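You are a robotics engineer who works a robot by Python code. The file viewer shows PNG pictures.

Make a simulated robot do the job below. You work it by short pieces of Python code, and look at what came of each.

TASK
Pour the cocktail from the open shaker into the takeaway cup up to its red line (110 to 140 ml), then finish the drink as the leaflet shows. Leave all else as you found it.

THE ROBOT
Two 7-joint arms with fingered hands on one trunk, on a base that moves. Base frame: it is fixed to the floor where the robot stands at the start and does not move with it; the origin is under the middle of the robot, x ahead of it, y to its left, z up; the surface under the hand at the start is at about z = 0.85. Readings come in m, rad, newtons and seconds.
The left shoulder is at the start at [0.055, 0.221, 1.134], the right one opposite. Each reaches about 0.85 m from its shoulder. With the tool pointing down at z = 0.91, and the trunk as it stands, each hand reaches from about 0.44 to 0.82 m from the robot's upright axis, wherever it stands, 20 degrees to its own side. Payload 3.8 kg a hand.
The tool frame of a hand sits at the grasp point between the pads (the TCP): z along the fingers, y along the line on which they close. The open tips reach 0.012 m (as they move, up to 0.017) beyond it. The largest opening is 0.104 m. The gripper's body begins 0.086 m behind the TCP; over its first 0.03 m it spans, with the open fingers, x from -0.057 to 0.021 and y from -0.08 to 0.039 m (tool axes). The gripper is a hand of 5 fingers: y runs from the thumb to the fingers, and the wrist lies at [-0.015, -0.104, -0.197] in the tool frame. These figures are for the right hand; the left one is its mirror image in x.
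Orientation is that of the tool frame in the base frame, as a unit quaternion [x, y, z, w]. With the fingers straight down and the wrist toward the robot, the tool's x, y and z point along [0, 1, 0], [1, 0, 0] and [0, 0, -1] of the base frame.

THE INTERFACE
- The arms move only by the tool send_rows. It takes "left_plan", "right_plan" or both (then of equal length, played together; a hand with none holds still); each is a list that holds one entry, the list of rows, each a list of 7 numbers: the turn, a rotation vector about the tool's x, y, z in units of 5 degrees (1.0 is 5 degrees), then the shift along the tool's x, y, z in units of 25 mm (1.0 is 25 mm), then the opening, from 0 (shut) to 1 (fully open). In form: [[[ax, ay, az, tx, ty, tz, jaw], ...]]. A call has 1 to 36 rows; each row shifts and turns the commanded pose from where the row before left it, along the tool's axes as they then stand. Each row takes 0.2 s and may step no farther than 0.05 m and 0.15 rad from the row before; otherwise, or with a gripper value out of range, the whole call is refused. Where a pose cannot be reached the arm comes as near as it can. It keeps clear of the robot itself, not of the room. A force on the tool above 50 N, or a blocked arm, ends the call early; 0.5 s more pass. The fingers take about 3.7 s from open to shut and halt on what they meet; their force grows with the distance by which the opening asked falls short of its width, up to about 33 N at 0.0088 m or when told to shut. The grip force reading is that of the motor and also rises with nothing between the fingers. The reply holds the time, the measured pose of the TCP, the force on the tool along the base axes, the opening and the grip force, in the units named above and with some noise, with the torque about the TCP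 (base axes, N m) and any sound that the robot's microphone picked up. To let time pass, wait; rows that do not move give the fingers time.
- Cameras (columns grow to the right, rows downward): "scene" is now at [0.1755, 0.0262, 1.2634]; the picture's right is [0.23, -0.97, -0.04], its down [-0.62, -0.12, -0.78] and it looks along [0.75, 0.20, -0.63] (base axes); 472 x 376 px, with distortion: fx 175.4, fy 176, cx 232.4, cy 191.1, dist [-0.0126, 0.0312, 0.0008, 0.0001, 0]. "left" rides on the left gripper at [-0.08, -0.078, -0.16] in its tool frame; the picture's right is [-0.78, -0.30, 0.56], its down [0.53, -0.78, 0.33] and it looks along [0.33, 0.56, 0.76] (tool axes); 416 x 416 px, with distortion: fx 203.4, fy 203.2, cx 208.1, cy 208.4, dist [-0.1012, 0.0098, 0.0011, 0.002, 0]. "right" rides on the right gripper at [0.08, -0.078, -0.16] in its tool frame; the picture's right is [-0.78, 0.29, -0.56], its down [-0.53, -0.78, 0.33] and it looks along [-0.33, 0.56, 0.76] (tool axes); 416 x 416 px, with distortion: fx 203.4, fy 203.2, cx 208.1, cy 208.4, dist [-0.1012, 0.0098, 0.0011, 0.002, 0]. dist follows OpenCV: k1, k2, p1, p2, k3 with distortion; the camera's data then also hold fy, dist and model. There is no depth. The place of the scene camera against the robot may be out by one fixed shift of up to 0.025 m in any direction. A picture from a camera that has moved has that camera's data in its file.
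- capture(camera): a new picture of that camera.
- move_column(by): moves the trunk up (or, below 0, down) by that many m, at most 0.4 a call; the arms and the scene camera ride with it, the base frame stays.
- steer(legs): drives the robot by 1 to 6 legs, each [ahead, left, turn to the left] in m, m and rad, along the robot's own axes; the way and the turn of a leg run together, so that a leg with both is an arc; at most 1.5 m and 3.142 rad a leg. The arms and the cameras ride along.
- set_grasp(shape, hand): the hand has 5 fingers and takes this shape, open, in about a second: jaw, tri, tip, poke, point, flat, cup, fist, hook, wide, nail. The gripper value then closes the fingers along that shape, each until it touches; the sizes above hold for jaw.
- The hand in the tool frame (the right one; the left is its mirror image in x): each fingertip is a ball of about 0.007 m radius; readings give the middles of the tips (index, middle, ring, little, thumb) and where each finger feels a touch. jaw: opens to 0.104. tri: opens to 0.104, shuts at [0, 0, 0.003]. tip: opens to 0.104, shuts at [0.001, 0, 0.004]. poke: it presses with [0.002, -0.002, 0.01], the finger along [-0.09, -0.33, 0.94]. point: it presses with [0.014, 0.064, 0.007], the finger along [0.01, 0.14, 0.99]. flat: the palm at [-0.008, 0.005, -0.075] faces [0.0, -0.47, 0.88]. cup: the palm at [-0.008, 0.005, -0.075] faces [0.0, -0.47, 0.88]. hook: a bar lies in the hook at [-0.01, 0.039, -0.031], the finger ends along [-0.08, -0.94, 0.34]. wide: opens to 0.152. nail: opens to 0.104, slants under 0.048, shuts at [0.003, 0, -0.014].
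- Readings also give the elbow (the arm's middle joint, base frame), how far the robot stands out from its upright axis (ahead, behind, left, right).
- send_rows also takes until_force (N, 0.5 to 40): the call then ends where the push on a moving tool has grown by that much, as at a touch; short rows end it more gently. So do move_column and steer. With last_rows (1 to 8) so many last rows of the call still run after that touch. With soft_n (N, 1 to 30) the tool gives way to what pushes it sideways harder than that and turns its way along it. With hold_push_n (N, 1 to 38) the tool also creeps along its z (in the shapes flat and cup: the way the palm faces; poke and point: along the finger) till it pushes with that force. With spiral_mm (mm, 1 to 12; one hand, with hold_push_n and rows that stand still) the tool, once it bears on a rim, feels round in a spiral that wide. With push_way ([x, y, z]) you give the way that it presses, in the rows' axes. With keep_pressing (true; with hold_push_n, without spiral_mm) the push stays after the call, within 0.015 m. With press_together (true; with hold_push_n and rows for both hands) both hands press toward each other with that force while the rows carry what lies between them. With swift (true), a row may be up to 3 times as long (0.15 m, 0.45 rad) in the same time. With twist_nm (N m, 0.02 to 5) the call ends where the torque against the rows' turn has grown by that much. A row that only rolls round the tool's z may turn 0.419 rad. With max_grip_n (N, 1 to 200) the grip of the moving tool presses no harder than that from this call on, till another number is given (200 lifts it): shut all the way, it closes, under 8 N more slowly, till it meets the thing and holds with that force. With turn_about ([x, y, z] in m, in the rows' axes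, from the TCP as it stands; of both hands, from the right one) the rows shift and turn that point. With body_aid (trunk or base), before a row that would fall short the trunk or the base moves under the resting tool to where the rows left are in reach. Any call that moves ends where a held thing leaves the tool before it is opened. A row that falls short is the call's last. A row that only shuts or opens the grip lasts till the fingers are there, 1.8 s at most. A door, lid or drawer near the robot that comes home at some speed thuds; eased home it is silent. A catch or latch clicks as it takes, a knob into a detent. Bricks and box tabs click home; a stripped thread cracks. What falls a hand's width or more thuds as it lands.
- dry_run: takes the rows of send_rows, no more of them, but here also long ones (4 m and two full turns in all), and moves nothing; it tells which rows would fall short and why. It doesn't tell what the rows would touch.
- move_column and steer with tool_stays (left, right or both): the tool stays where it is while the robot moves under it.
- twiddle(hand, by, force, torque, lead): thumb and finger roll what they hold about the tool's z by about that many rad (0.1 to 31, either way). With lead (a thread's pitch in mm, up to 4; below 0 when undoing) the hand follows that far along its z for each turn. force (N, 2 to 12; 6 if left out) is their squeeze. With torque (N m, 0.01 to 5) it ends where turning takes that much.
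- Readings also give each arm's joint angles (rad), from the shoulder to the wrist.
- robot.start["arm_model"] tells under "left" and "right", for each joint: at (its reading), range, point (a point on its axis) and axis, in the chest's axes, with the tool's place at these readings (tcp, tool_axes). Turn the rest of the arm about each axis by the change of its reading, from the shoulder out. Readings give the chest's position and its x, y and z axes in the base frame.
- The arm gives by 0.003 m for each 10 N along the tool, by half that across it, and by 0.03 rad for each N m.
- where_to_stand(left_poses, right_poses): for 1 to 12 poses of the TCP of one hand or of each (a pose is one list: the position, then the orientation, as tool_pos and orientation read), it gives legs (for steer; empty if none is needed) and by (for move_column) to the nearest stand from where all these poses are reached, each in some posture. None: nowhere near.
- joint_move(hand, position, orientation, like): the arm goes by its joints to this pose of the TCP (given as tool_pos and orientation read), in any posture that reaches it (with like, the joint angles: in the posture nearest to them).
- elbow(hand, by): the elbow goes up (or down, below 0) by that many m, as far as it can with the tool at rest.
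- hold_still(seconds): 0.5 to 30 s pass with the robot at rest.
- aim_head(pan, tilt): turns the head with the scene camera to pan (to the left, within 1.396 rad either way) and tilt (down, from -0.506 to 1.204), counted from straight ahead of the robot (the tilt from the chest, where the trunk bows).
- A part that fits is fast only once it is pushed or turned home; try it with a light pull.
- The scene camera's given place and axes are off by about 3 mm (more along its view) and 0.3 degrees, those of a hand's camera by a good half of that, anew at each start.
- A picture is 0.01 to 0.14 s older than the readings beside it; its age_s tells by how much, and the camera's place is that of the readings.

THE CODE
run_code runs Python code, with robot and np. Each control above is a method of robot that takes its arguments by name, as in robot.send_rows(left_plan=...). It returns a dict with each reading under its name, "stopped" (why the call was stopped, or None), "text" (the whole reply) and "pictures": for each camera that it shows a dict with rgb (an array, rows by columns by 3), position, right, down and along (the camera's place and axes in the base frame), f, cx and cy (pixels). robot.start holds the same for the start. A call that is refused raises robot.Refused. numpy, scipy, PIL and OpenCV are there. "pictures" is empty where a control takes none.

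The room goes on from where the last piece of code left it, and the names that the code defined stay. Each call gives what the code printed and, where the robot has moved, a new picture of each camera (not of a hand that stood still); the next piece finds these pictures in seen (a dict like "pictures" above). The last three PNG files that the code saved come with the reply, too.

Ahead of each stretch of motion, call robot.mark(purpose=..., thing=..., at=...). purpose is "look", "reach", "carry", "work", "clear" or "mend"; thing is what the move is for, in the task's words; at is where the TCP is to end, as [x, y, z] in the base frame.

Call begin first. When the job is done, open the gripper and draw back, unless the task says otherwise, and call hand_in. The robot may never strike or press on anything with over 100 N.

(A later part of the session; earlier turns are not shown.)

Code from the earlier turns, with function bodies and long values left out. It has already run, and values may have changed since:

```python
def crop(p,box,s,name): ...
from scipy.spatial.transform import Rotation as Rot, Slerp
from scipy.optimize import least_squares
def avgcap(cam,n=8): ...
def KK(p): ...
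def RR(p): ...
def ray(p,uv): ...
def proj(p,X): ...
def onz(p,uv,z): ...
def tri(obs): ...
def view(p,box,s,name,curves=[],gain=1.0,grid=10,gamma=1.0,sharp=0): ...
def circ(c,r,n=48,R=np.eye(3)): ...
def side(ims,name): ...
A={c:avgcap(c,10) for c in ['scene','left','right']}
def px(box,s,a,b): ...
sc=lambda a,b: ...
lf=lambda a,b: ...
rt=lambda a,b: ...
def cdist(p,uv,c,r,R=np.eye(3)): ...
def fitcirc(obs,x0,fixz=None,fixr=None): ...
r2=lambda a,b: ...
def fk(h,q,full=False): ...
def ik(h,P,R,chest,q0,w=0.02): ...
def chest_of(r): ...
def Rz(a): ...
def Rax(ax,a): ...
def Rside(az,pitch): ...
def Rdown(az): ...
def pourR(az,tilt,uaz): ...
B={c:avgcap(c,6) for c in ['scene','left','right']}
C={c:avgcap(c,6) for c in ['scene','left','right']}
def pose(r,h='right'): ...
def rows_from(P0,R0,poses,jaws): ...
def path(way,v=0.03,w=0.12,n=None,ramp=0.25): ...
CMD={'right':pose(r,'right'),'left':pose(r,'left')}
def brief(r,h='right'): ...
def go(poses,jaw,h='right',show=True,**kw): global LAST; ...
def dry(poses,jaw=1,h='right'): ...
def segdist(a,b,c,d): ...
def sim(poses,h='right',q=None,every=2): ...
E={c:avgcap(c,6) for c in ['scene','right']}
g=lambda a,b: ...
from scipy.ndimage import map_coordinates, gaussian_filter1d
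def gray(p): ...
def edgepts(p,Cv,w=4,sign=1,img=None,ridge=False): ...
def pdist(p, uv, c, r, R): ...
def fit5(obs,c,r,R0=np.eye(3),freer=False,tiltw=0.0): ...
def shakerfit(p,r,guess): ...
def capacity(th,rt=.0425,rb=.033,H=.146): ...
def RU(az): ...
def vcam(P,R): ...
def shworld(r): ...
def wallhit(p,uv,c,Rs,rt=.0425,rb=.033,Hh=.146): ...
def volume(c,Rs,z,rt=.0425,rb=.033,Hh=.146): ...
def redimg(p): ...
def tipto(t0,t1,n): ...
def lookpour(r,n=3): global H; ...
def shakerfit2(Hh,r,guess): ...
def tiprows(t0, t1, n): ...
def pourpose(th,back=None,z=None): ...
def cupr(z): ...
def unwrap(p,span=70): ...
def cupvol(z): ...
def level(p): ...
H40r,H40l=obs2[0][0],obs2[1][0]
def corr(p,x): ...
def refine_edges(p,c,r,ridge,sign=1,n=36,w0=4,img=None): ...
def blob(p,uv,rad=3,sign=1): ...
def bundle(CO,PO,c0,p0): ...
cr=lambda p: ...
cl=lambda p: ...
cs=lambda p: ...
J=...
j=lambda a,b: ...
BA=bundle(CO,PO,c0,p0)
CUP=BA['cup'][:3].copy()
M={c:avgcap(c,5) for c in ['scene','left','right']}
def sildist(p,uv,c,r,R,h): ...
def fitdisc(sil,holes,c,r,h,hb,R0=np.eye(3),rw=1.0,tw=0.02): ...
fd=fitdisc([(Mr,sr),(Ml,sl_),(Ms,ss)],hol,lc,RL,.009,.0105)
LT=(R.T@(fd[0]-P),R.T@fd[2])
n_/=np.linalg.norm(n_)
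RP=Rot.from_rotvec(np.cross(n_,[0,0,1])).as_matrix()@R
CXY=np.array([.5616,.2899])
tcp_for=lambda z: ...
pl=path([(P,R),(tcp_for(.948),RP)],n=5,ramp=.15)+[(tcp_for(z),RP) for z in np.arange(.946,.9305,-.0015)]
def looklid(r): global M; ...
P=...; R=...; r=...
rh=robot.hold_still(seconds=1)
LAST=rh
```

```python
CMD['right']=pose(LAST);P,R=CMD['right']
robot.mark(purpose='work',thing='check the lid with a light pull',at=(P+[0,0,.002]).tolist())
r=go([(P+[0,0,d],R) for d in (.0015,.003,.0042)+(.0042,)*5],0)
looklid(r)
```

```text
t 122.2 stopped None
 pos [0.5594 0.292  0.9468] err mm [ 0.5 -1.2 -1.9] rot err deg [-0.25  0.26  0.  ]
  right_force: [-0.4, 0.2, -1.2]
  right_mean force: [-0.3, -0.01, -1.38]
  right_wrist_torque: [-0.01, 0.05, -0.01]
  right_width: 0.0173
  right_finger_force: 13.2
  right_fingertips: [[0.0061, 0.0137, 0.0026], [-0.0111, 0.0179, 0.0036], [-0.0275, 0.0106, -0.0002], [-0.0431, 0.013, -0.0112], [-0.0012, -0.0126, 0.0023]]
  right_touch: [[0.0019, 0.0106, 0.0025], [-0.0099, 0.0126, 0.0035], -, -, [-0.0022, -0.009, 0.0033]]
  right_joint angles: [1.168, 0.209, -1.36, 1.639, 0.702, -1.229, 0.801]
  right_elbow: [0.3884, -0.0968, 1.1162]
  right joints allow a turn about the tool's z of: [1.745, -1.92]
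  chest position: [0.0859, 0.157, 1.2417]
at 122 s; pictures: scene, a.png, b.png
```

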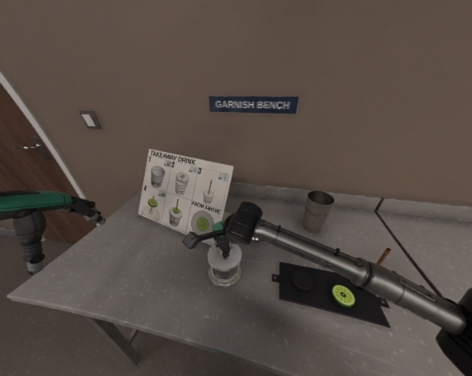

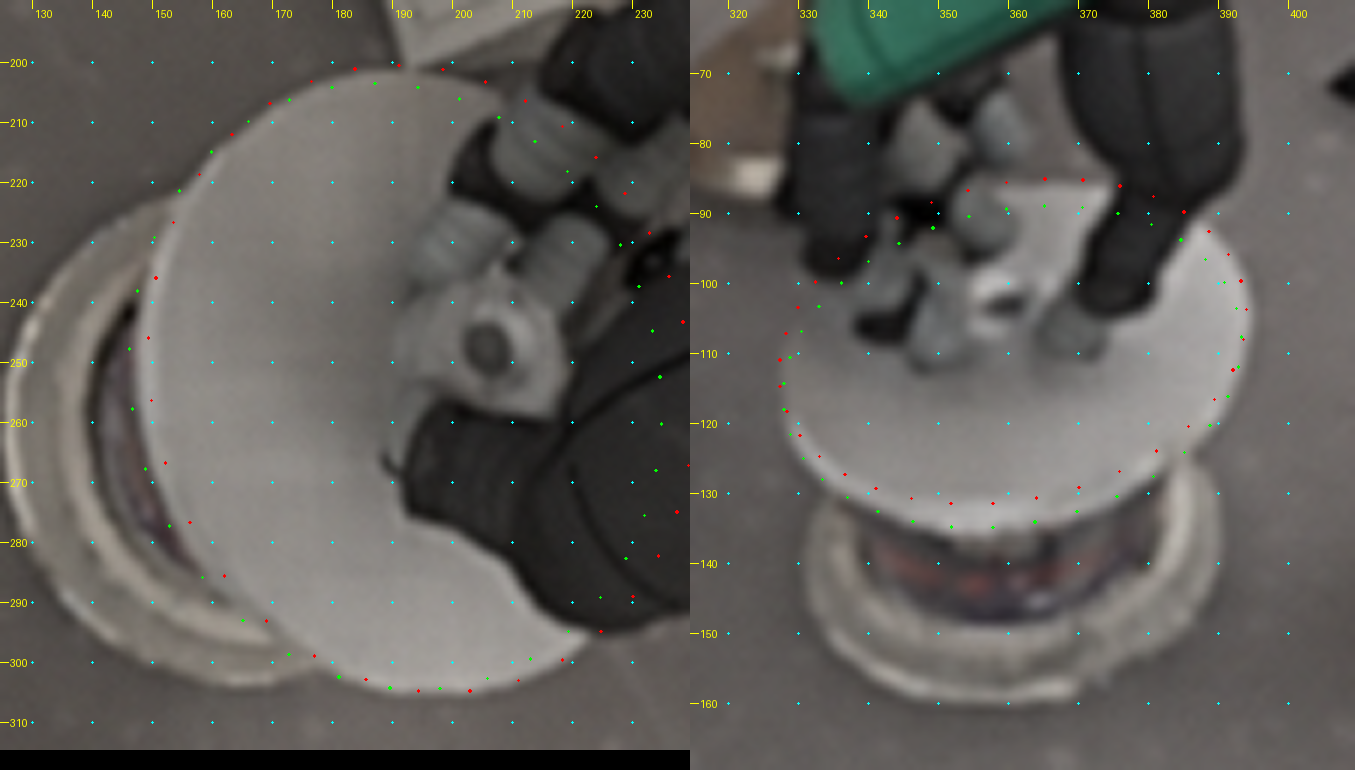

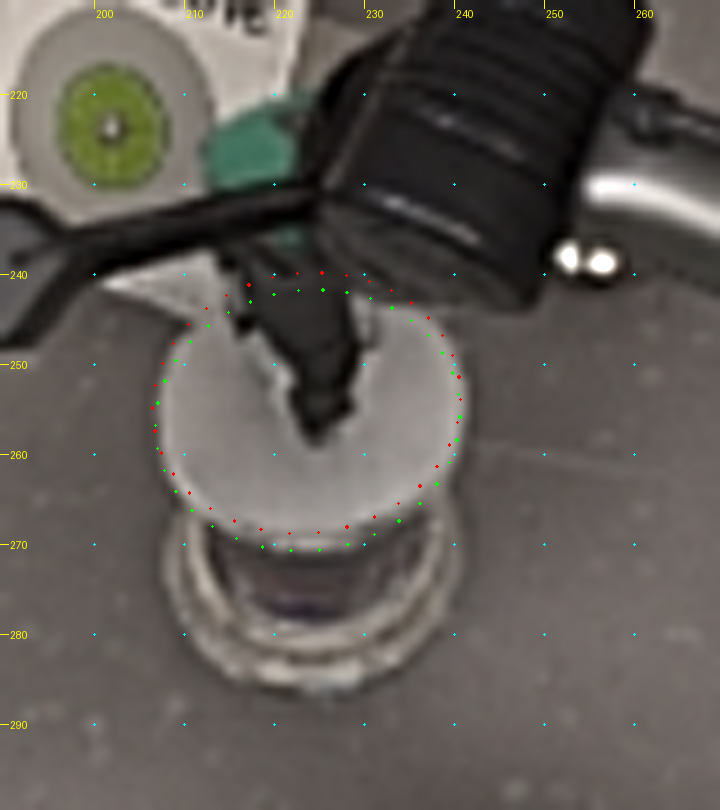

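```python
rh=robot.hold_still(seconds=3);print(rh['right_tool_pos'],rh['right_mean force']);LAST=rh
CMD['right']=pose(LAST);P,R=CMD['right']
robot.mark(purpose='clear',thing='lid',at=(P-[0,0,.002]).tolist())
r=go([(P+[0,0,d],R) for d in (-.0012,-.0024,-.003,-.003)],[0,0,0,.36])
# straw axis from earlier pictures
def strawpts(p,a,b,n=25,w=5,thr=8):
    im=np.asarray(p['rgb'],np.float32);im=im[...,0]-im[...,2]
    U=proj(p,np.linspace(a,b,n));t=U[-1]-U[0];t/=np.linalg.norm(t);nn=np.array([t[1],-t[0]]);s=np.arange(-w,w+.01,.1);out=[]
    for u in U:
        for it in range(2):
            q=u+s[:,None]*nn;v=map_coordinates(im,[q[:,1],q[:,0]],order=1,mode='nearest');pk=v.max()-np.percentile(v,15)
            ww=np.clip(v-(v.max()-.5*pk),0,None);u=(q*ww[:,None]).sum(0)/max(ww.sum(),1e-6)
        if pk>thr:out.append(u)
    return np.array(out)
def fitline(obs,a,b,prior=1e-3):
    a=np.array(a,float);b=np.array(b,float);rs=[(p,ray(p,uv).reshape(-1,3)) for p,uv in obs if len(uv)]
    def un(x):return a+np.r_[x[:2],0]*1e-3,b+np.r_[x[2:],0]*1e-3
    def f(x):
        a_,b_=un(x);o=[]
        for p,d in rs:
            n=np.cross(a_-p['position'],b_-p['position']);o.append(d@n/np.linalg.norm(n)*p['f'])
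        return np.r_[np.concatenate(o),x*prior]
    s=least_squares(f,np.zeros(4),loss='soft_l1',f_scale=.4);print('line',*un(s.x),'rms',np.sqrt(np.mean(s.fun**2)).round(2),[len(d) for _,d in rs]);return un(s.x)
a,b=np.array([.603,-.111,.91]),np.array([.602,-.1105,1.015])
SV=[cr(B['right']),cr(C['right']),cs(A['scene']),cs(C['scene']),cs(E['scene'])]
so=[(p,strawpts(p,a,b,w=4)) for p in SV]+[(cr(J['right']),strawpts(cr(J['right']),a,a+[0,0,.025],n=10,w=7)),(cr(H40r),strawpts(cr(H40r),a+[0,0,.015],b,w=6))]
SA,SB=fitline(so,a,b)
side([view(p,tuple(np.r_[proj(p,[SA,SB]).min(0)-14,proj(p,[SA,SB]).max(0)+14].astype(int).clip(0,416)),5,None,gain=1.5,curves=[np.linspace(SA,SB,8),[BA['straw']]]) for p in (SV[0],SV[1],SV[3],cr(H40r))],'a.png')
```

```text
[0.5594, 0.292, 0.9468] [-0.15, 0.07, -1.47]
t 127.3 stopped None
 pos [0.5587 0.2912 0.945 ] err mm [-0.7 -0.8  1.2] rot err deg [ 0.3  -0.16 -0.  ]
  right_force: [0.2, 0.1, 3.5]
  right_wrist_torque: [0.1, -0.08, -0.01]
  right_width: 0.043
  right_finger_force: 2.4
  right_fingertips: [[0.0065, 0.0304, 0.0042], [-0.0113, 0.0293, 0.0037], [-0.0268, 0.0267, -0.0007], [-0.0434, 0.0281, -0.0118], [-0.0001, -0.0281, 0.0036]]
  right_touch: [[0.0095, 0.0313, 0.0122], [-0.0127, 0.0276, 0.0118], -, -, -]
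  right_joint angles: [1.164, 0.211, -1.361, 1.641, 0.695, -1.223, 0.803]
  right_elbow: [0.3901, -0.0966, 1.1157]
  right joints allow a turn about the tool's z of: [1.745, -1.92]
  chest position: [0.0856, 0.157, 1.2417]
line [ 0.599  -0.1083  0.91  ] [ 0.5993 -0.1085  1.015 ] rms 0.4 [25, 25, 25, 25, 25, 10, 25]
at 127 s; pictures: scene, right, a.png
```

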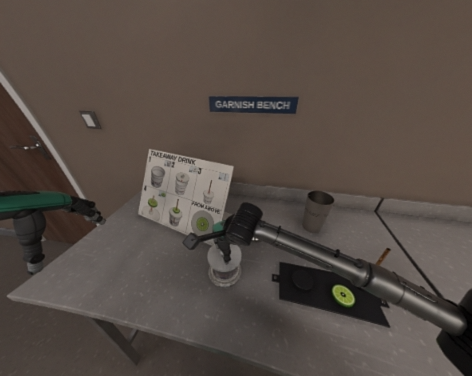

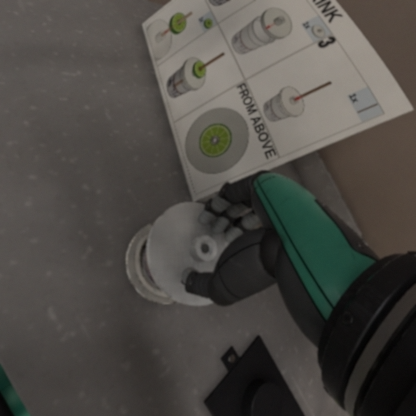

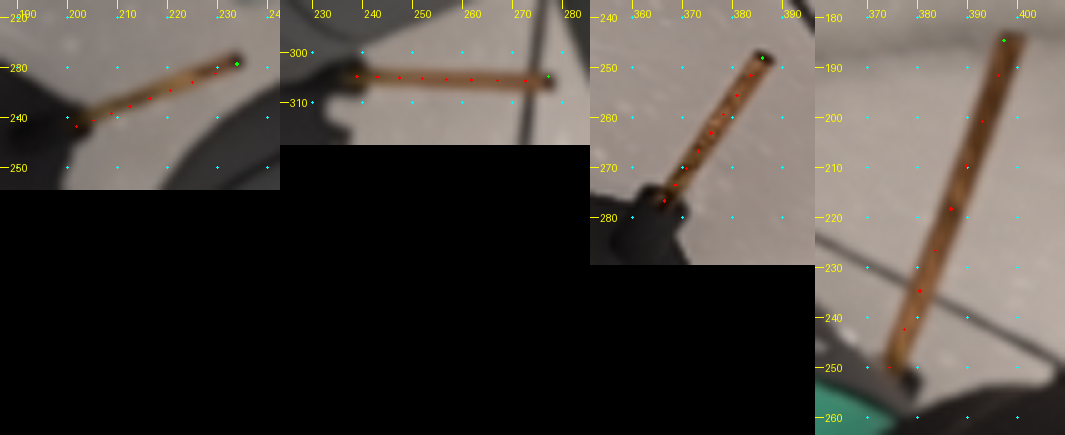

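```python
N0={c:avgcap(c,4) for c in ['right']}
P,R=pose(LAST);CMD['right']=(P-[0,0,.002],R)
RSTR=Rdown(15)
PS=np.r_[SB[:2],1.055]+RSTR@[.002,0,0]
pl=path([CMD['right'],(P+[0,-.002,.035],R),(np.array([.578,.12,1.055]),Rdown(27)),(np.array([.594,-.04,1.068]),Rdown(18)),(PS,RSTR)],v=.032)
print(len(pl));dry(pl+[(PS-[0,0,.04],RSTR),(PS+[0,0,.03],RSTR),(np.r_[CUP[:2],1.13],Rdown(35)),(np.r_[CUP[:2],1.01],Rdown(35))],.3)
robot.mark(purpose='reach',thing='straw',at=[PS[0],PS[1],1.015])
r=go(pl,.36)
N={c:avgcap(c,5) for c in ['scene','left','right']}
P,R=pose(r);tips=np.array(r['right_fingertips'])@R.T+P
ln=np.linspace(SA,np.r_[SB[:2],1.027],10)
side([view(cr(N['right']),(125,190,245,300),7,None,gain=1.5,sharp=1,curves=[ln,tips]),view(cs(N['scene']),(350,205,420,295),8,None,gain=1.5,sharp=1,curves=[ln,tips])],'a.png')
cv=[circ([.5615,.290,.935],.0507,36),circ([.5615,.290,.926],.0507,36),[[.5615,.290,.9465]]]
side([view(cl(N['left']),(315,70,410,170),7,None,gain=1.2,sharp=1,curves=cv),view(cs(N['scene']),(190,225,260,295),10,None,gain=1.2,sharp=1,curves=cv)],'b.png')
```

```text
19
every row is in reach
right fingertips at the last pose, as now bent (base frame): [[0.583, 0.313, 1.006], [0.592, 0.298, 1.006], [0.599, 0.284, 1.01], [0.609, 0.271, 1.022], [0.539, 0.274, 1.008]]
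t 131.5 stopped None
 pos [ 0.5984 -0.1061  1.0555] err mm [-0.4  0.4  0.5] rot err deg [ 0.23  0.11 -0.05]
  right_force: [-0.1, -0.1, 0.7]
  right_wrist_torque: [0.01, -0.01, 0.0]
  right_width: 0.036
  right_finger_force: 0.0
  right_fingertips: [[0.0053, 0.0265, 0.0035], [-0.0112, 0.0258, 0.0035], [-0.0268, 0.0267, -0.0007], [-0.0434, 0.0281, -0.0118], [-0.0001, -0.0271, 0.0038]]
  right_joint angles: [1.096, 1.246, -0.934, 2.004, 1.197, -1.173, 0.473]
  right_elbow: [0.2356, -0.3332, 1.1971]
  right joints allow a turn about the tool's z of: [2.793, -3.142]
  chest position: [0.0858, 0.1568, 1.2415]
at 132 s; pictures: scene, right, a.png, b.png
```

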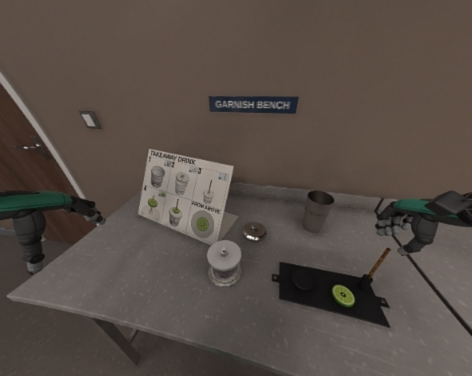

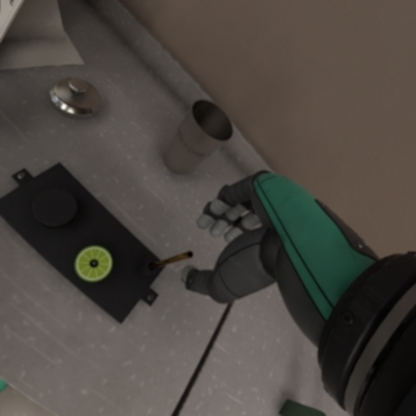

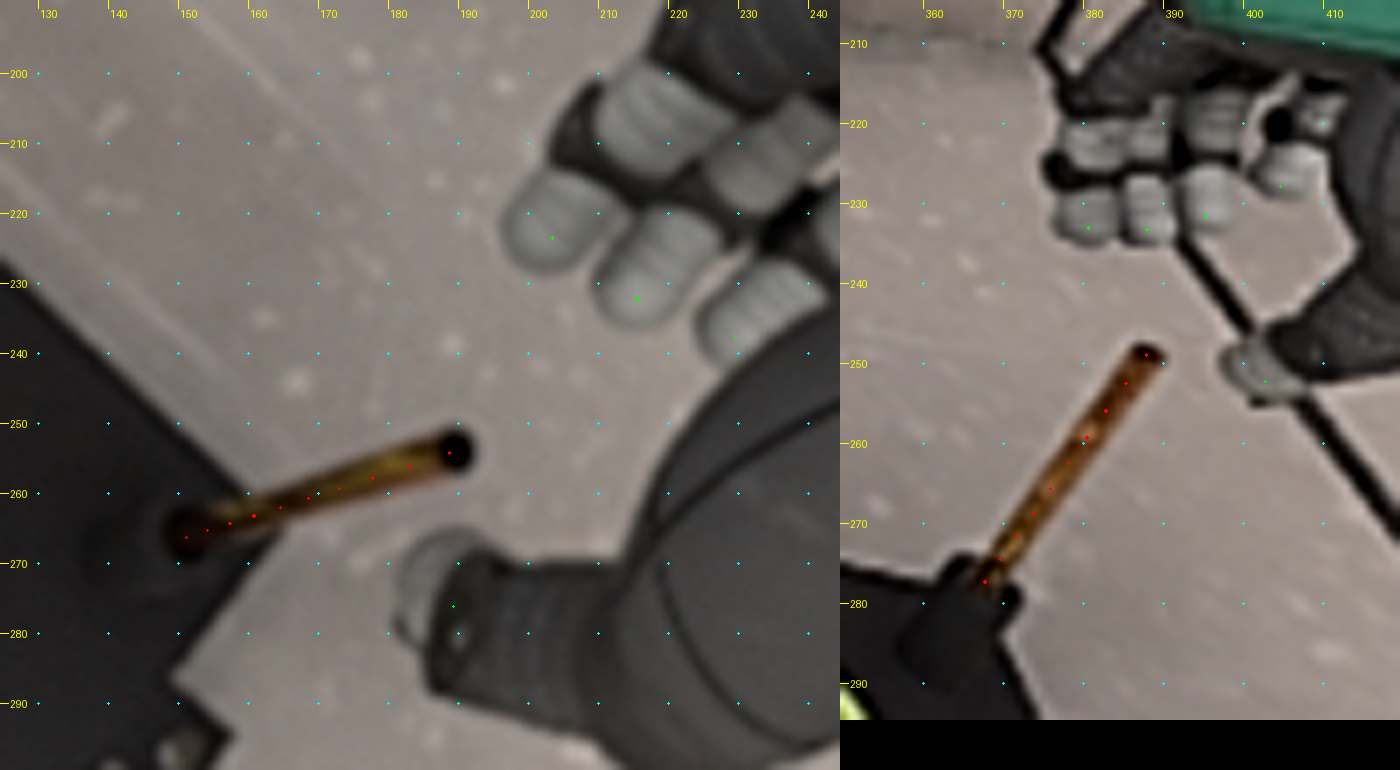

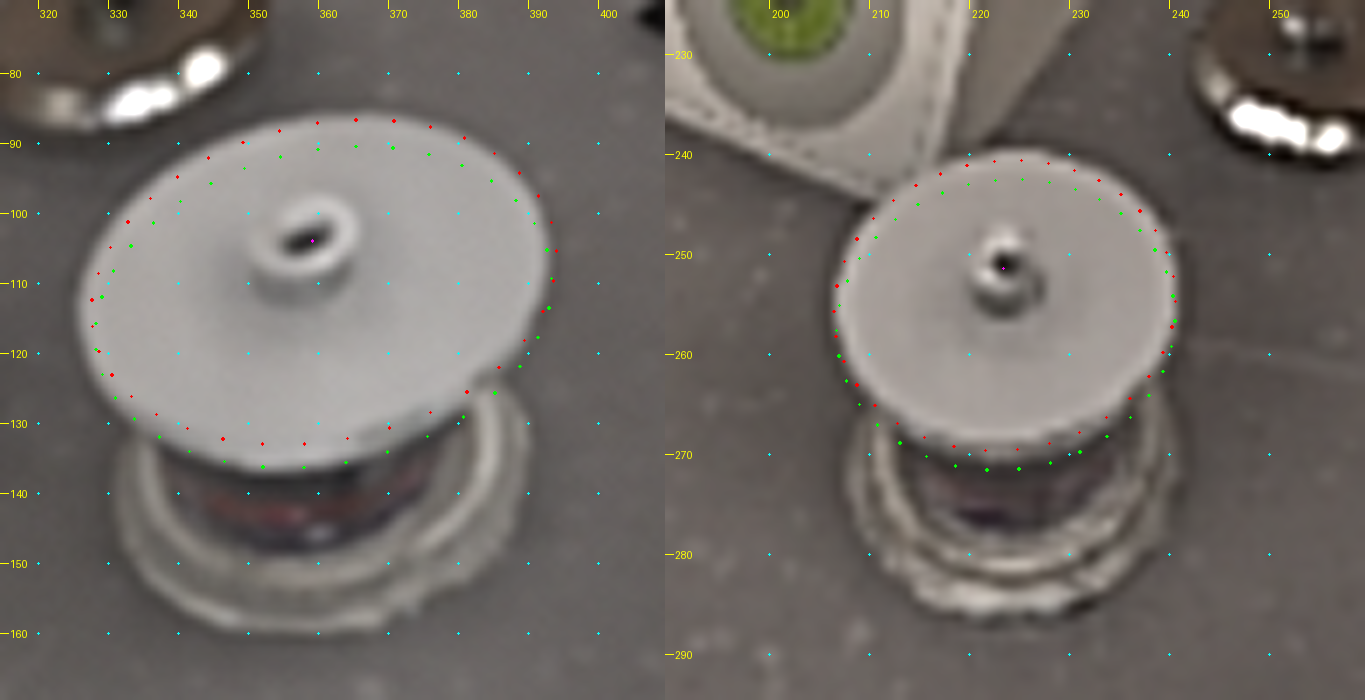

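```python
Nr,Ns=cr(N['right']),cs(N['scene'])
STOP,e=tri([(Nr,px((125,190),7,456,451)),(Ns,px((350,205),8,1147-840,353))]);print(STOP,e)
PS2=np.r_[(STOP[:2]+SB[:2])/2,1.012]+RSTR@[.002,0,0]
robot.mark(purpose='reach',thing='straw',at=PS2.tolist())
pl=path([CMD['right'],(PS2,RSTR)],n=6)
r=go(pl+[pl[-1]]*2,list(np.linspace(.34,.2,6))+[0,0],max_grip_n=10)
O={c:avgcap(c,4) for c in ['scene','right']}
P,R=pose(r);tips=np.array(r['right_fingertips'])@R.T+P
side([view(cr(O['right']),(135,190,255,300),7,None,gain=1.5,sharp=1,curves=[ln,tips]),view(cs(O['scene']),(350,205,420,295),8,None,gain=1.5,sharp=1,curves=[ln,tips])],'a.png')
```

```text
[ 0.6004 -0.1092  1.0268] [array([-0., -0.]), array([0., 0.])]
t 134.5 stopped None
 pos [ 0.5977 -0.1061  1.0121] err mm [-1.7  0.8  0.1] rot err deg [ 0.07  0.09 -0.05]
  right_force: [0.5, -0.5, 0.4]
  right_mean force: [-0.04, 0.12, 0.52]
  right_wrist_torque: [0.0, 0.01, 0.0]
  right_width: 0.0
  right_finger_force: 10.0
  right_fingertips: [[0.0062, 0.003, 0.0036], [-0.0126, 0.0083, 0.004], [-0.0263, 0.0009, 0.0002], [-0.0424, 0.0032, -0.0127], [0.0011, -0.0058, 0.0019]]
  right_touch: [-, [-0.0083, 0.0054, 0.004], -, -, -]
  right_joint angles: [1.014, 1.251, -0.97, 2.002, 1.124, -1.075, 0.494]
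  right_elbow: [0.2324, -0.3325, 1.189]
  right joints allow a turn about the tool's z of: [2.618, -3.142]
  chest position: [0.0859, 0.1567, 1.2415]
at 135 s; pictures: scene, right, a.png
```

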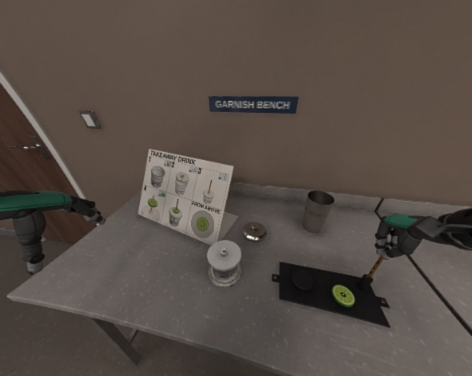

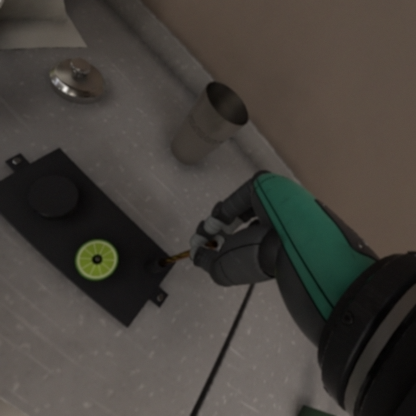

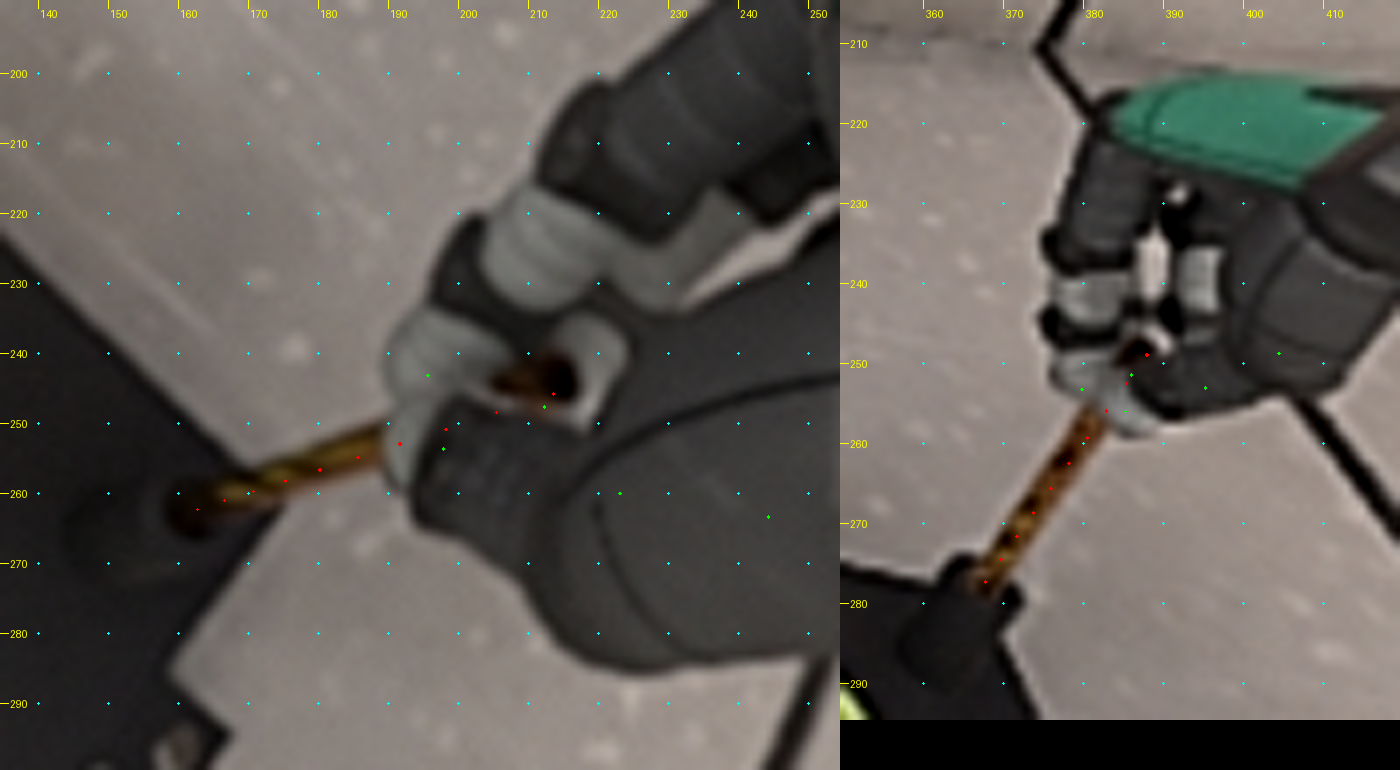

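```python
robot.mark(purpose='reach',thing='straw',at=PS2.tolist())
r=go([CMD['right']]*3,0,max_grip_n=20)
O={c:avgcap(c,4) for c in ['scene','right']}
P,R=pose(r);tips=np.array(r['right_fingertips'])@R.T+P
side([view(cr(O['right']),(135,190,255,300),7,None,gain=1.5,sharp=1,curves=[ln,tips]),view(cs(O['scene']),(350,205,420,295),8,None,gain=1.5,sharp=1,curves=[ln,tips])],'a.png')
```

```text
t 135.4 stopped None
 pos [ 0.5977 -0.106   1.0122] err mm [-1.7  0.9  0.2] rot err deg [ 0.07  0.09 -0.05]
  right_force: [0.1, 0.6, 0.3]
  right_mean force: [0.16, 0.37, 0.18]
  right_wrist_torque: [0.02, -0.04, -0.01]
  right_width: 0.0
  right_finger_force: 14.0
  right_fingertips: [[0.0059, 0.0033, 0.0042], [-0.0109, 0.0088, 0.0053], [-0.0275, -0.0007, 0.0003], [-0.0431, 0.0013, -0.0122], [0.0003, -0.0047, 0.0018]]
  right_touch: [-, [-0.0076, 0.0046, 0.0053], -, -, -]
  right_joint angles: [1.014, 1.251, -0.97, 2.002, 1.124, -1.075, 0.494]
  right_elbow: [0.2324, -0.3325, 1.189]
  right joints allow a turn about the tool's z of: [2.618, -3.142]
  chest position: [0.0858, 0.1568, 1.2415]
at 135 s; pictures: scene, a.png
```

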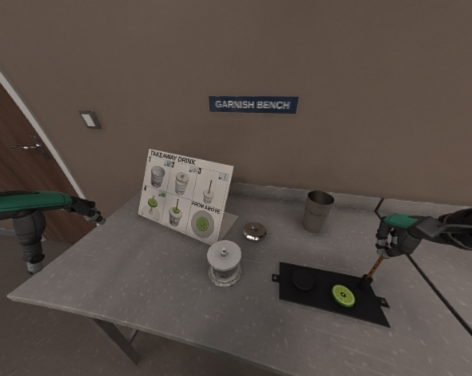

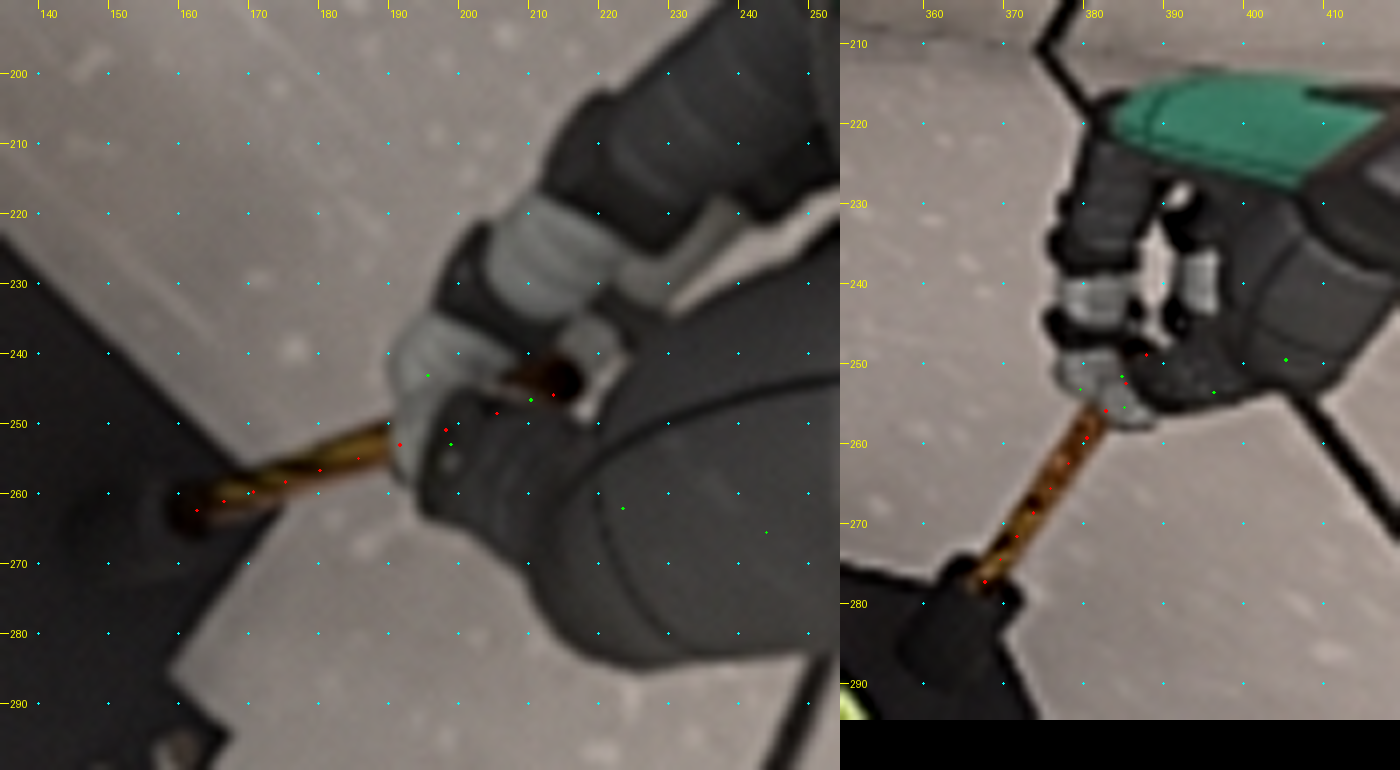

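```python
robot.mark(purpose='carry',thing='straw',at=[CUP[0],CUP[1],1.02])
P,R=CMD['right']
r=go([(P+[0.0005,-0.0005,d],R) for d in (.002,.007,.014,.02)],0)
O2={c:avgcap(c,4) for c in ['scene','right']}
P,R=pose(r);tips=np.array(r['right_fingertips'])@R.T+P
side([view(cr(O2['right']),(135,190,255,300),7,None,gain=1.5,sharp=1,curves=[ln+[0,0,.02],tips]),view(cs(O2['scene']),(350,205,420,295),8,None,gain=1.5,sharp=1,curves=[ln+[0,0,.02],tips])],'a.png')
```

```text
t 136.7 stopped None
 pos [ 0.5995 -0.1069  1.033 ] err mm [-0.4  0.5  1. ] rot err deg [ 0.07  0.09 -0.05]
  right_force: [-0.2, -0.3, -0.1]
  right_wrist_torque: [-0.03, -0.03, 0.03]
  right_width: 0.0
  right_finger_force: 10.0
  right_fingertips: [[0.0111, 0.0013, 0.0045], [-0.0121, 0.0073, 0.0039], [-0.0275, -0.0007, 0.0003], [-0.0431, 0.0013, -0.0122], [0.0016, -0.0024, 0.0025]]
  right_touch: [-, [-0.0069, 0.0056, 0.0042], -, -, [0.0035, 0.0013, 0.0016]]
  right_joint angles: [1.044, 1.25, -0.946, 2.002, 1.157, -1.119, 0.48]
  right_elbow: [0.2333, -0.3336, 1.1911]
  right joints allow a turn about the tool's z of: [2.618, -3.142]
  chest position: [0.0858, 0.1568, 1.2415]
at 137 s; pictures: scene, right, a.png
```

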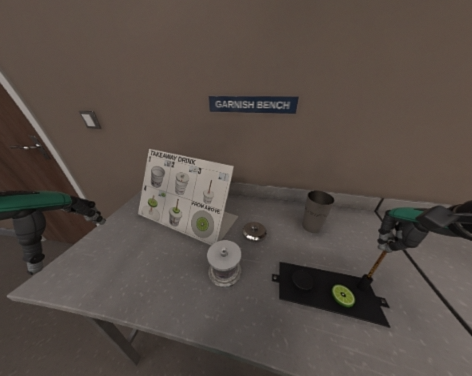

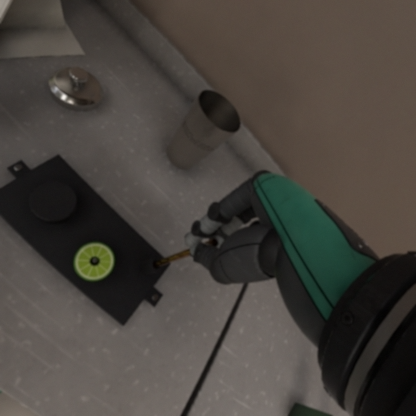

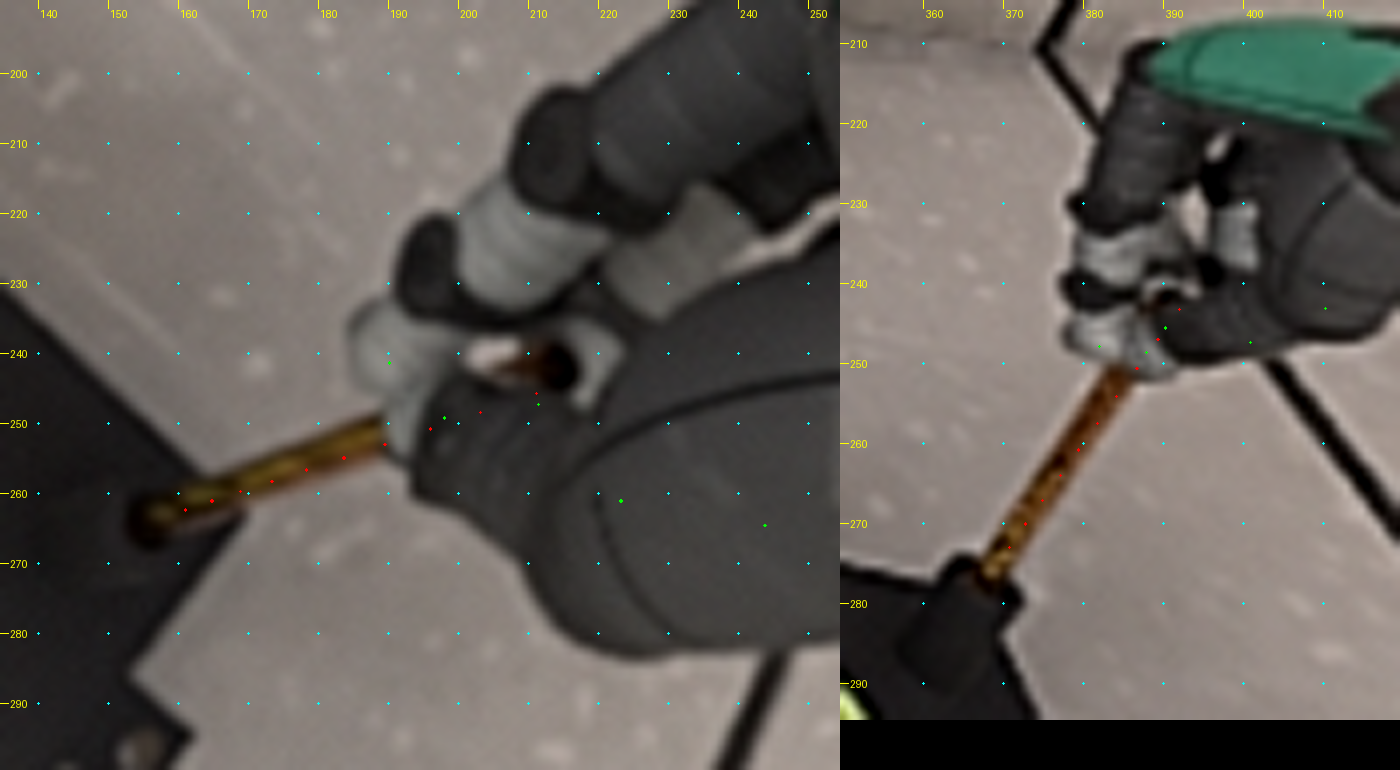

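```python
robot.mark(purpose='mend',thing='straw',at=PS2.tolist())
P,R=CMD['right']
r=go([(P+[0,0,-d],R) for d in (.003,.009,.015,.0185,.0195,.0195)],[0,0,0,0,0,.2],max_grip_n=8)
r=robot.set_grasp(shape='tip',hand='right');LAST=r;brief(r)
O3={c:avgcap(c,4) for c in ['scene','right']}
P,R=pose(r);tips=np.array(r['right_fingertips'])@R.T+P
side([view(cr(O3['right']),(135,190,255,300),7,None,gain=1.5,sharp=1,curves=[ln,tips]),view(cs(O3['scene']),(350,205,420,295),8,None,gain=1.5,sharp=1,curves=[ln,tips])],'a.png')
```

```text
t 139.2 stopped None
 pos [ 0.599  -0.106   1.0134] err mm [-0.9  1.4  0.9] rot err deg [ 0.07  0.09 -0.05]
  right_force: [-0.2, -0.3, 0.2]
  right_wrist_torque: [0.04, -0.02, -0.01]
  right_width: 0.0215
  right_finger_force: 0.0
  right_fingertips: [[0.006, 0.0169, 0.0043], [-0.0109, 0.018, 0.004], [-0.0268, 0.0176, -0.0001], [-0.0437, 0.0201, -0.0125], [0.0008, -0.018, 0.0014]]
  right_joint angles: [1.011, 1.248, -0.962, 1.997, 1.124, -1.079, 0.489]
  right_elbow: [0.2337, -0.3329, 1.1856]
  right joints allow a turn about the tool's z of: [2.618, -3.142]
  chest position: [0.0858, 0.1568, 1.2415]
t 140.2 stopped None
 pos [ 0.5989 -0.106   1.0134] err mm [-1.   1.4  0.9] rot err deg [ 0.07  0.09 -0.05]
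  right_force: [-0.4, -0.7, 0.1]
  right_wrist_torque: [-0.01, 0.01, -0.01]
  right_width: 0.0912
  right_finger_force: 0.1
  right_fingertips: [[0.0008, 0.058, 0.0028], [-0.0091, -0.0054, -0.0431], [-0.0252, -0.0072, -0.051], [-0.0358, -0.0095, -0.0568], [-0.0004, -0.059, 0.0013]]
  right_joint angles: [1.011, 1.248, -0.962, 1.997, 1.124, -1.079, 0.489]
  right_elbow: [0.2337, -0.3329, 1.1856]
  chest position: [0.0858, 0.1568, 1.2415]
at 142 s; pictures: scene, right, a.png
```

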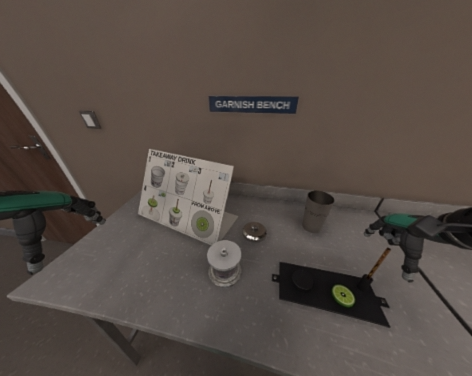

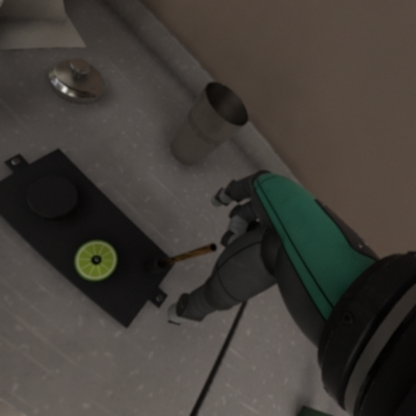

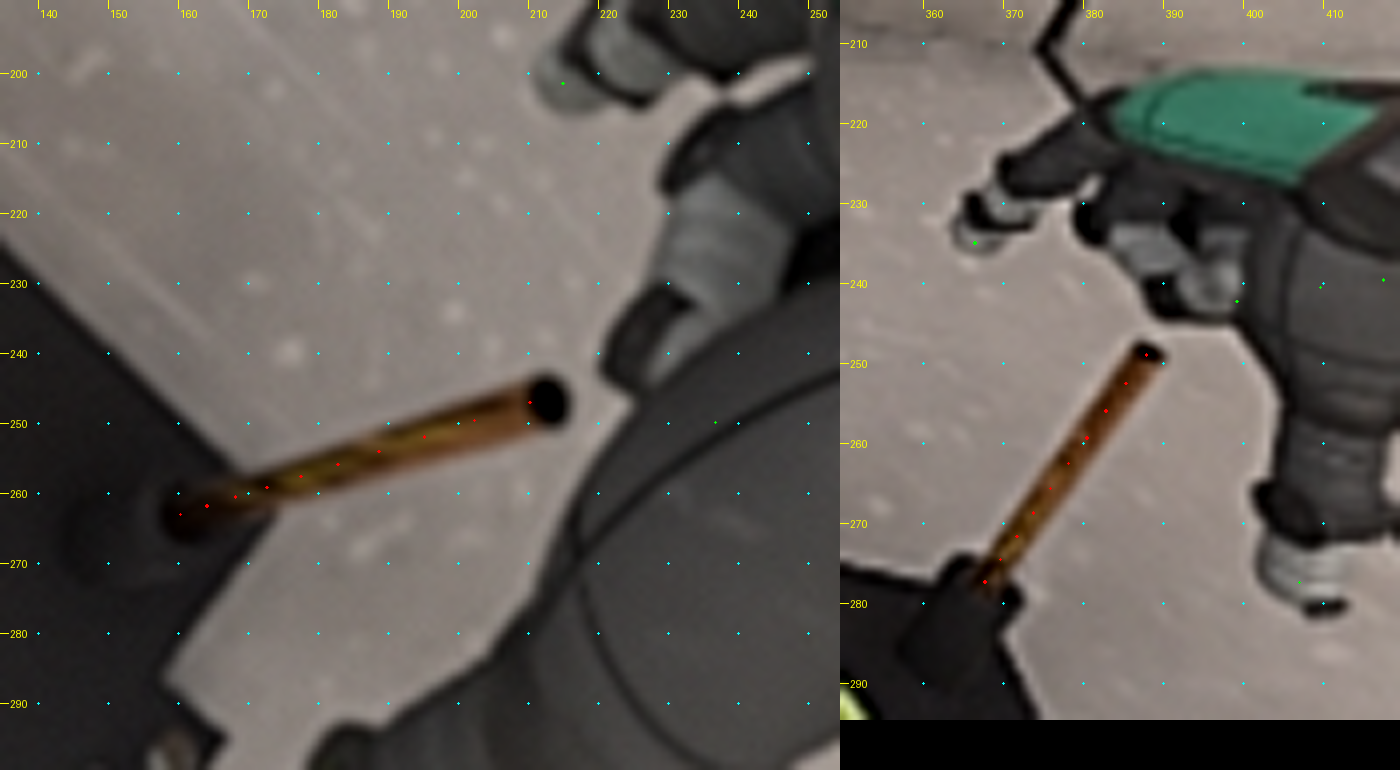

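```python
def darktop(p,uv,rad=6):
    im=np.asarray(p['rgb'],np.float32)[...,0];uv=np.array(uv,float)
    g=np.arange(-rad,rad+.01,.2)
    for it in range(3):
        U,V=np.meshgrid(uv[0]+g,uv[1]+g);v=map_coordinates(im,[V,U],order=1);w=np.clip(v.min()+18-v,0,None)*(np.hypot(U-uv[0],V-uv[1])<rad)
        uv=np.array([(U*w).sum(),(V*w).sum()])/w.sum()
    return uv
Or,Os=cr(O3['right']),cs(O3['scene'])
T_,e=tri([(Or,px((135,190),7,547,401)),(Os,px((350,205),8,1148-840,352))]);print(T_,e,darktop(Or,px((135,190),7,547,401)),px((135,190),7,547,401))
P,R=pose(LAST);tt=R.T@(T_-P);print('top in tool',tt)
CMD['right']=(P,R)
tgt=P+R@np.array([tt[0]-.0005,tt[1],0])
robot.mark(purpose='mend',thing='straw',at=tgt.tolist())
r=go([((P+tgt)/2,R),(tgt,R),(tgt,R),(tgt,R)],[.8,.6,.3,.17])
O4={c:avgcap(c,4) for c in ['scene','right']}
P,R=pose(r);tips=np.array(r['right_fingertips'])@R.T+P
ax=np.linspace(P+R@[.0005,0,tt[2]],P+R@[.0005,0,.1],12)
side([view(cr(O4['right']),(155,200,245,290),9,None,gain=1.5,sharp=1,curves=[ax,tips]),view(cs(O4['scene']),(355,220,415,290),10,None,gain=1.5,sharp=1,curves=[ax,tips])],'a.png')
```

```text
[ 0.6026 -0.111   1.0251] [array([ 0. , -0.1]), array([0., 0.])] [212.8097 246.8524] (212.71428571428572, 246.85714285714286)
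top in tool [-0.0058  0.0022 -0.0117]
t 145.5 stopped None
 pos [ 0.6029 -0.1123  1.0141] err mm [ 0.2 -0.8  0.7] rot err deg [0. 0. 0.]
  right_force: [1.8, 0.4, -0.5]
  right_mean force: [-0.05, -0.16, 0.28]
  right_wrist_torque: [-0.01, -0.04, 0.0]
  right_width: 0.0171
  right_finger_force: 0.1
  right_fingertips: [[0.0, 0.0136, 0.0048], [-0.0091, -0.0036, -0.0468], [-0.0249, -0.0069, -0.0546], [-0.0361, -0.0083, -0.0628], [0.0003, -0.0147, 0.0019]]
  right_joint angles: [1.011, 1.248, -0.958, 1.976, 1.138, -1.073, 0.464]
  right_elbow: [0.2297, -0.3351, 1.1897]
  right joints allow a turn about the tool's z of: [2.618, -3.142]
  chest position: [0.0858, 0.1568, 1.2415]
at 146 s; pictures: scene, right, a.png
```

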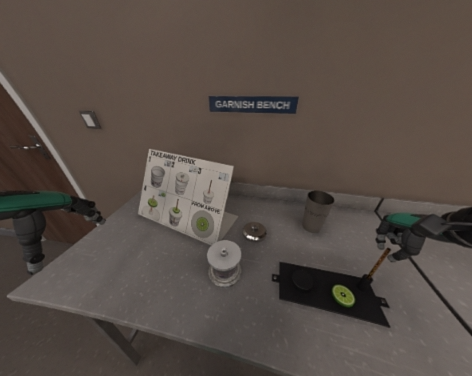

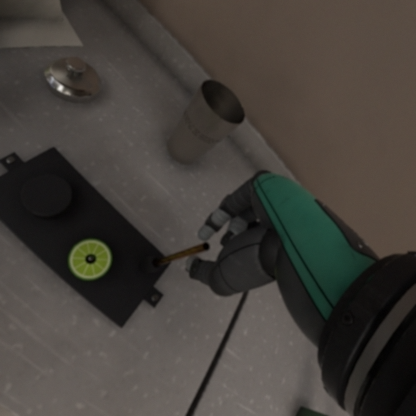

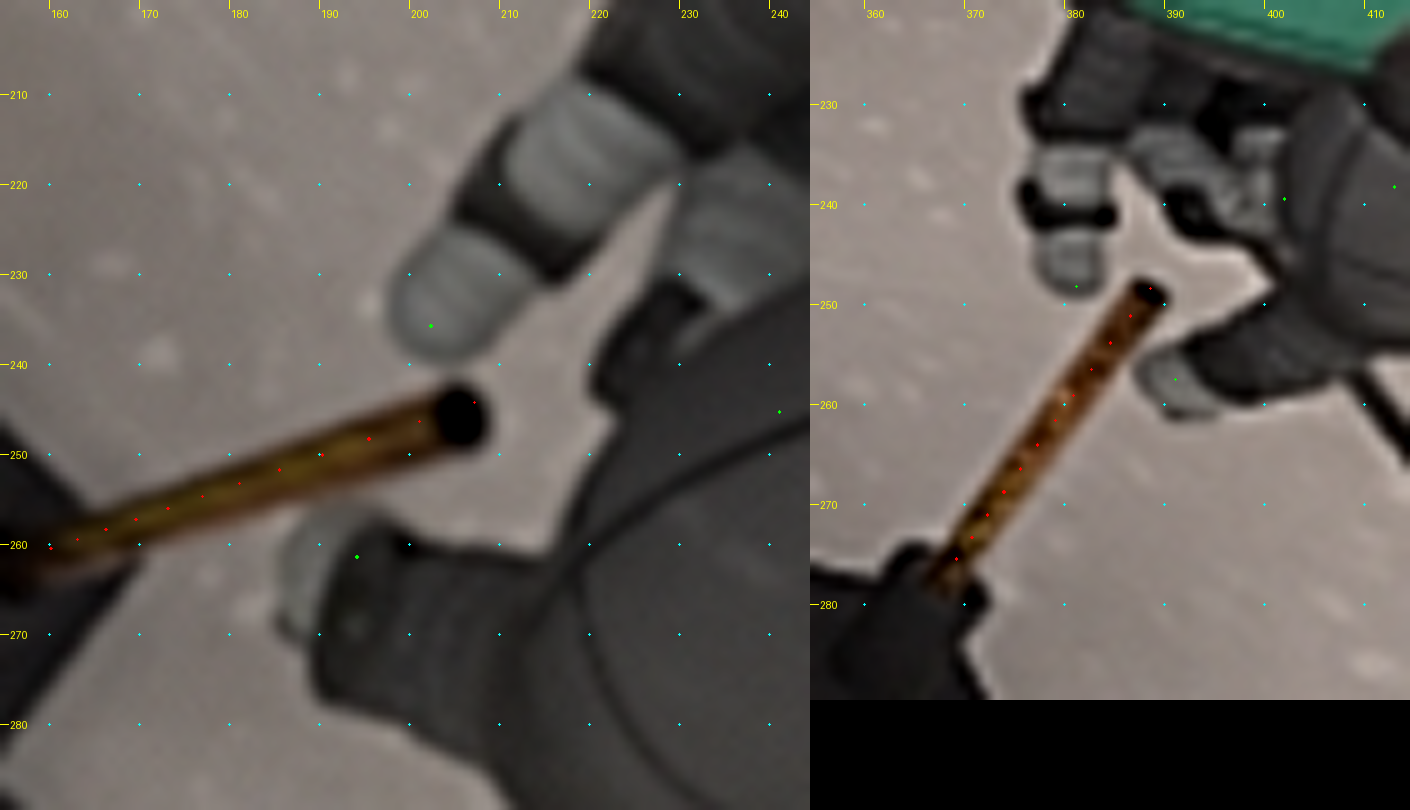

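```python
Or=cr(O4['right']);uv=darktop(Or,px((155,200),9,461,416))
d=ray(cr(H40r),(398.2,183.6));o=cr(H40r)['position'];k=((SB[:2]-o[:2])@d[:2])/(d[:2]@d[:2]);print('top z from the low view',(o+k*d)[2])
P,R=pose(LAST)
for z in (1.025,1.027,1.029):print(z,R.T@(onz(Or,uv,z)-P))
tt=R.T@(onz(Or,uv,1.027)-P)
dP=R@np.array([tt[0]-.0003,tt[1],.003])
tgt=(CMD['right'][0]+dP,CMD['right'][1])
robot.mark(purpose='mend',thing='straw',at=tgt[0].tolist())
r=go([tgt]*4,[.17,.17,0,0],max_grip_n=8)
O5={c:avgcap(c,4) for c in ['scene','right']}
P,R=pose(r);tips=np.array(r['right_fingertips'])@R.T+P
ax=np.linspace(P+R@[.0005,0,-.016],P+R@[.0005,0,.1],12)
side([view(cr(O5['right']),(155,200,245,290),9,None,gain=1.5,sharp=1,curves=[ax,tips]),view(cs(O5['scene']),(355,220,415,290),10,None,gain=1.5,sharp=1,curves=[ax,tips])],'a.png')
```

```text
top z from the low view 1.027617501461609
1.025 [ 0.0012 -0.002  -0.0109]
1.027 [ 0.0022 -0.0029 -0.0129]
1.029 [ 0.0033 -0.0039 -0.0149]
t 147.9 stopped None
 pos [ 0.5994 -0.1113  1.0105] err mm [ 0.1 -0.9  0.1] rot err deg [ 0.16  0.02 -0.  ]
  right_force: [-0.2, 1.0, 0.4]
  right_mean force: [0.13, -0.3, -0.1]
  right_wrist_torque: [0.02, 0.01, 0.0]
  right_width: 0.0037
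  right_finger_force: 8.0
  right_fingertips: [[0.0029, 0.0075, 0.0033], [-0.0081, -0.0037, -0.053], [-0.0251, -0.007, -0.0614], [-0.0359, -0.0079, -0.0669], [0.0001, -0.0104, 0.003]]
  right_touch: [[0.001, 0.0035, 0.0039], -, -, -, [0.0005, -0.0044, 0.003]]
  right_joint angles: [1.002, 1.257, -0.962, 1.991, 1.129, -1.066, 0.476]
  right_elbow: [0.2289, -0.3327, 1.1853]
  right joints allow a turn about the tool's z of: [2.618, -3.142]
  chest position: [0.0858, 0.1568, 1.2415]
at 148 s; pictures: scene, right, a.png
```

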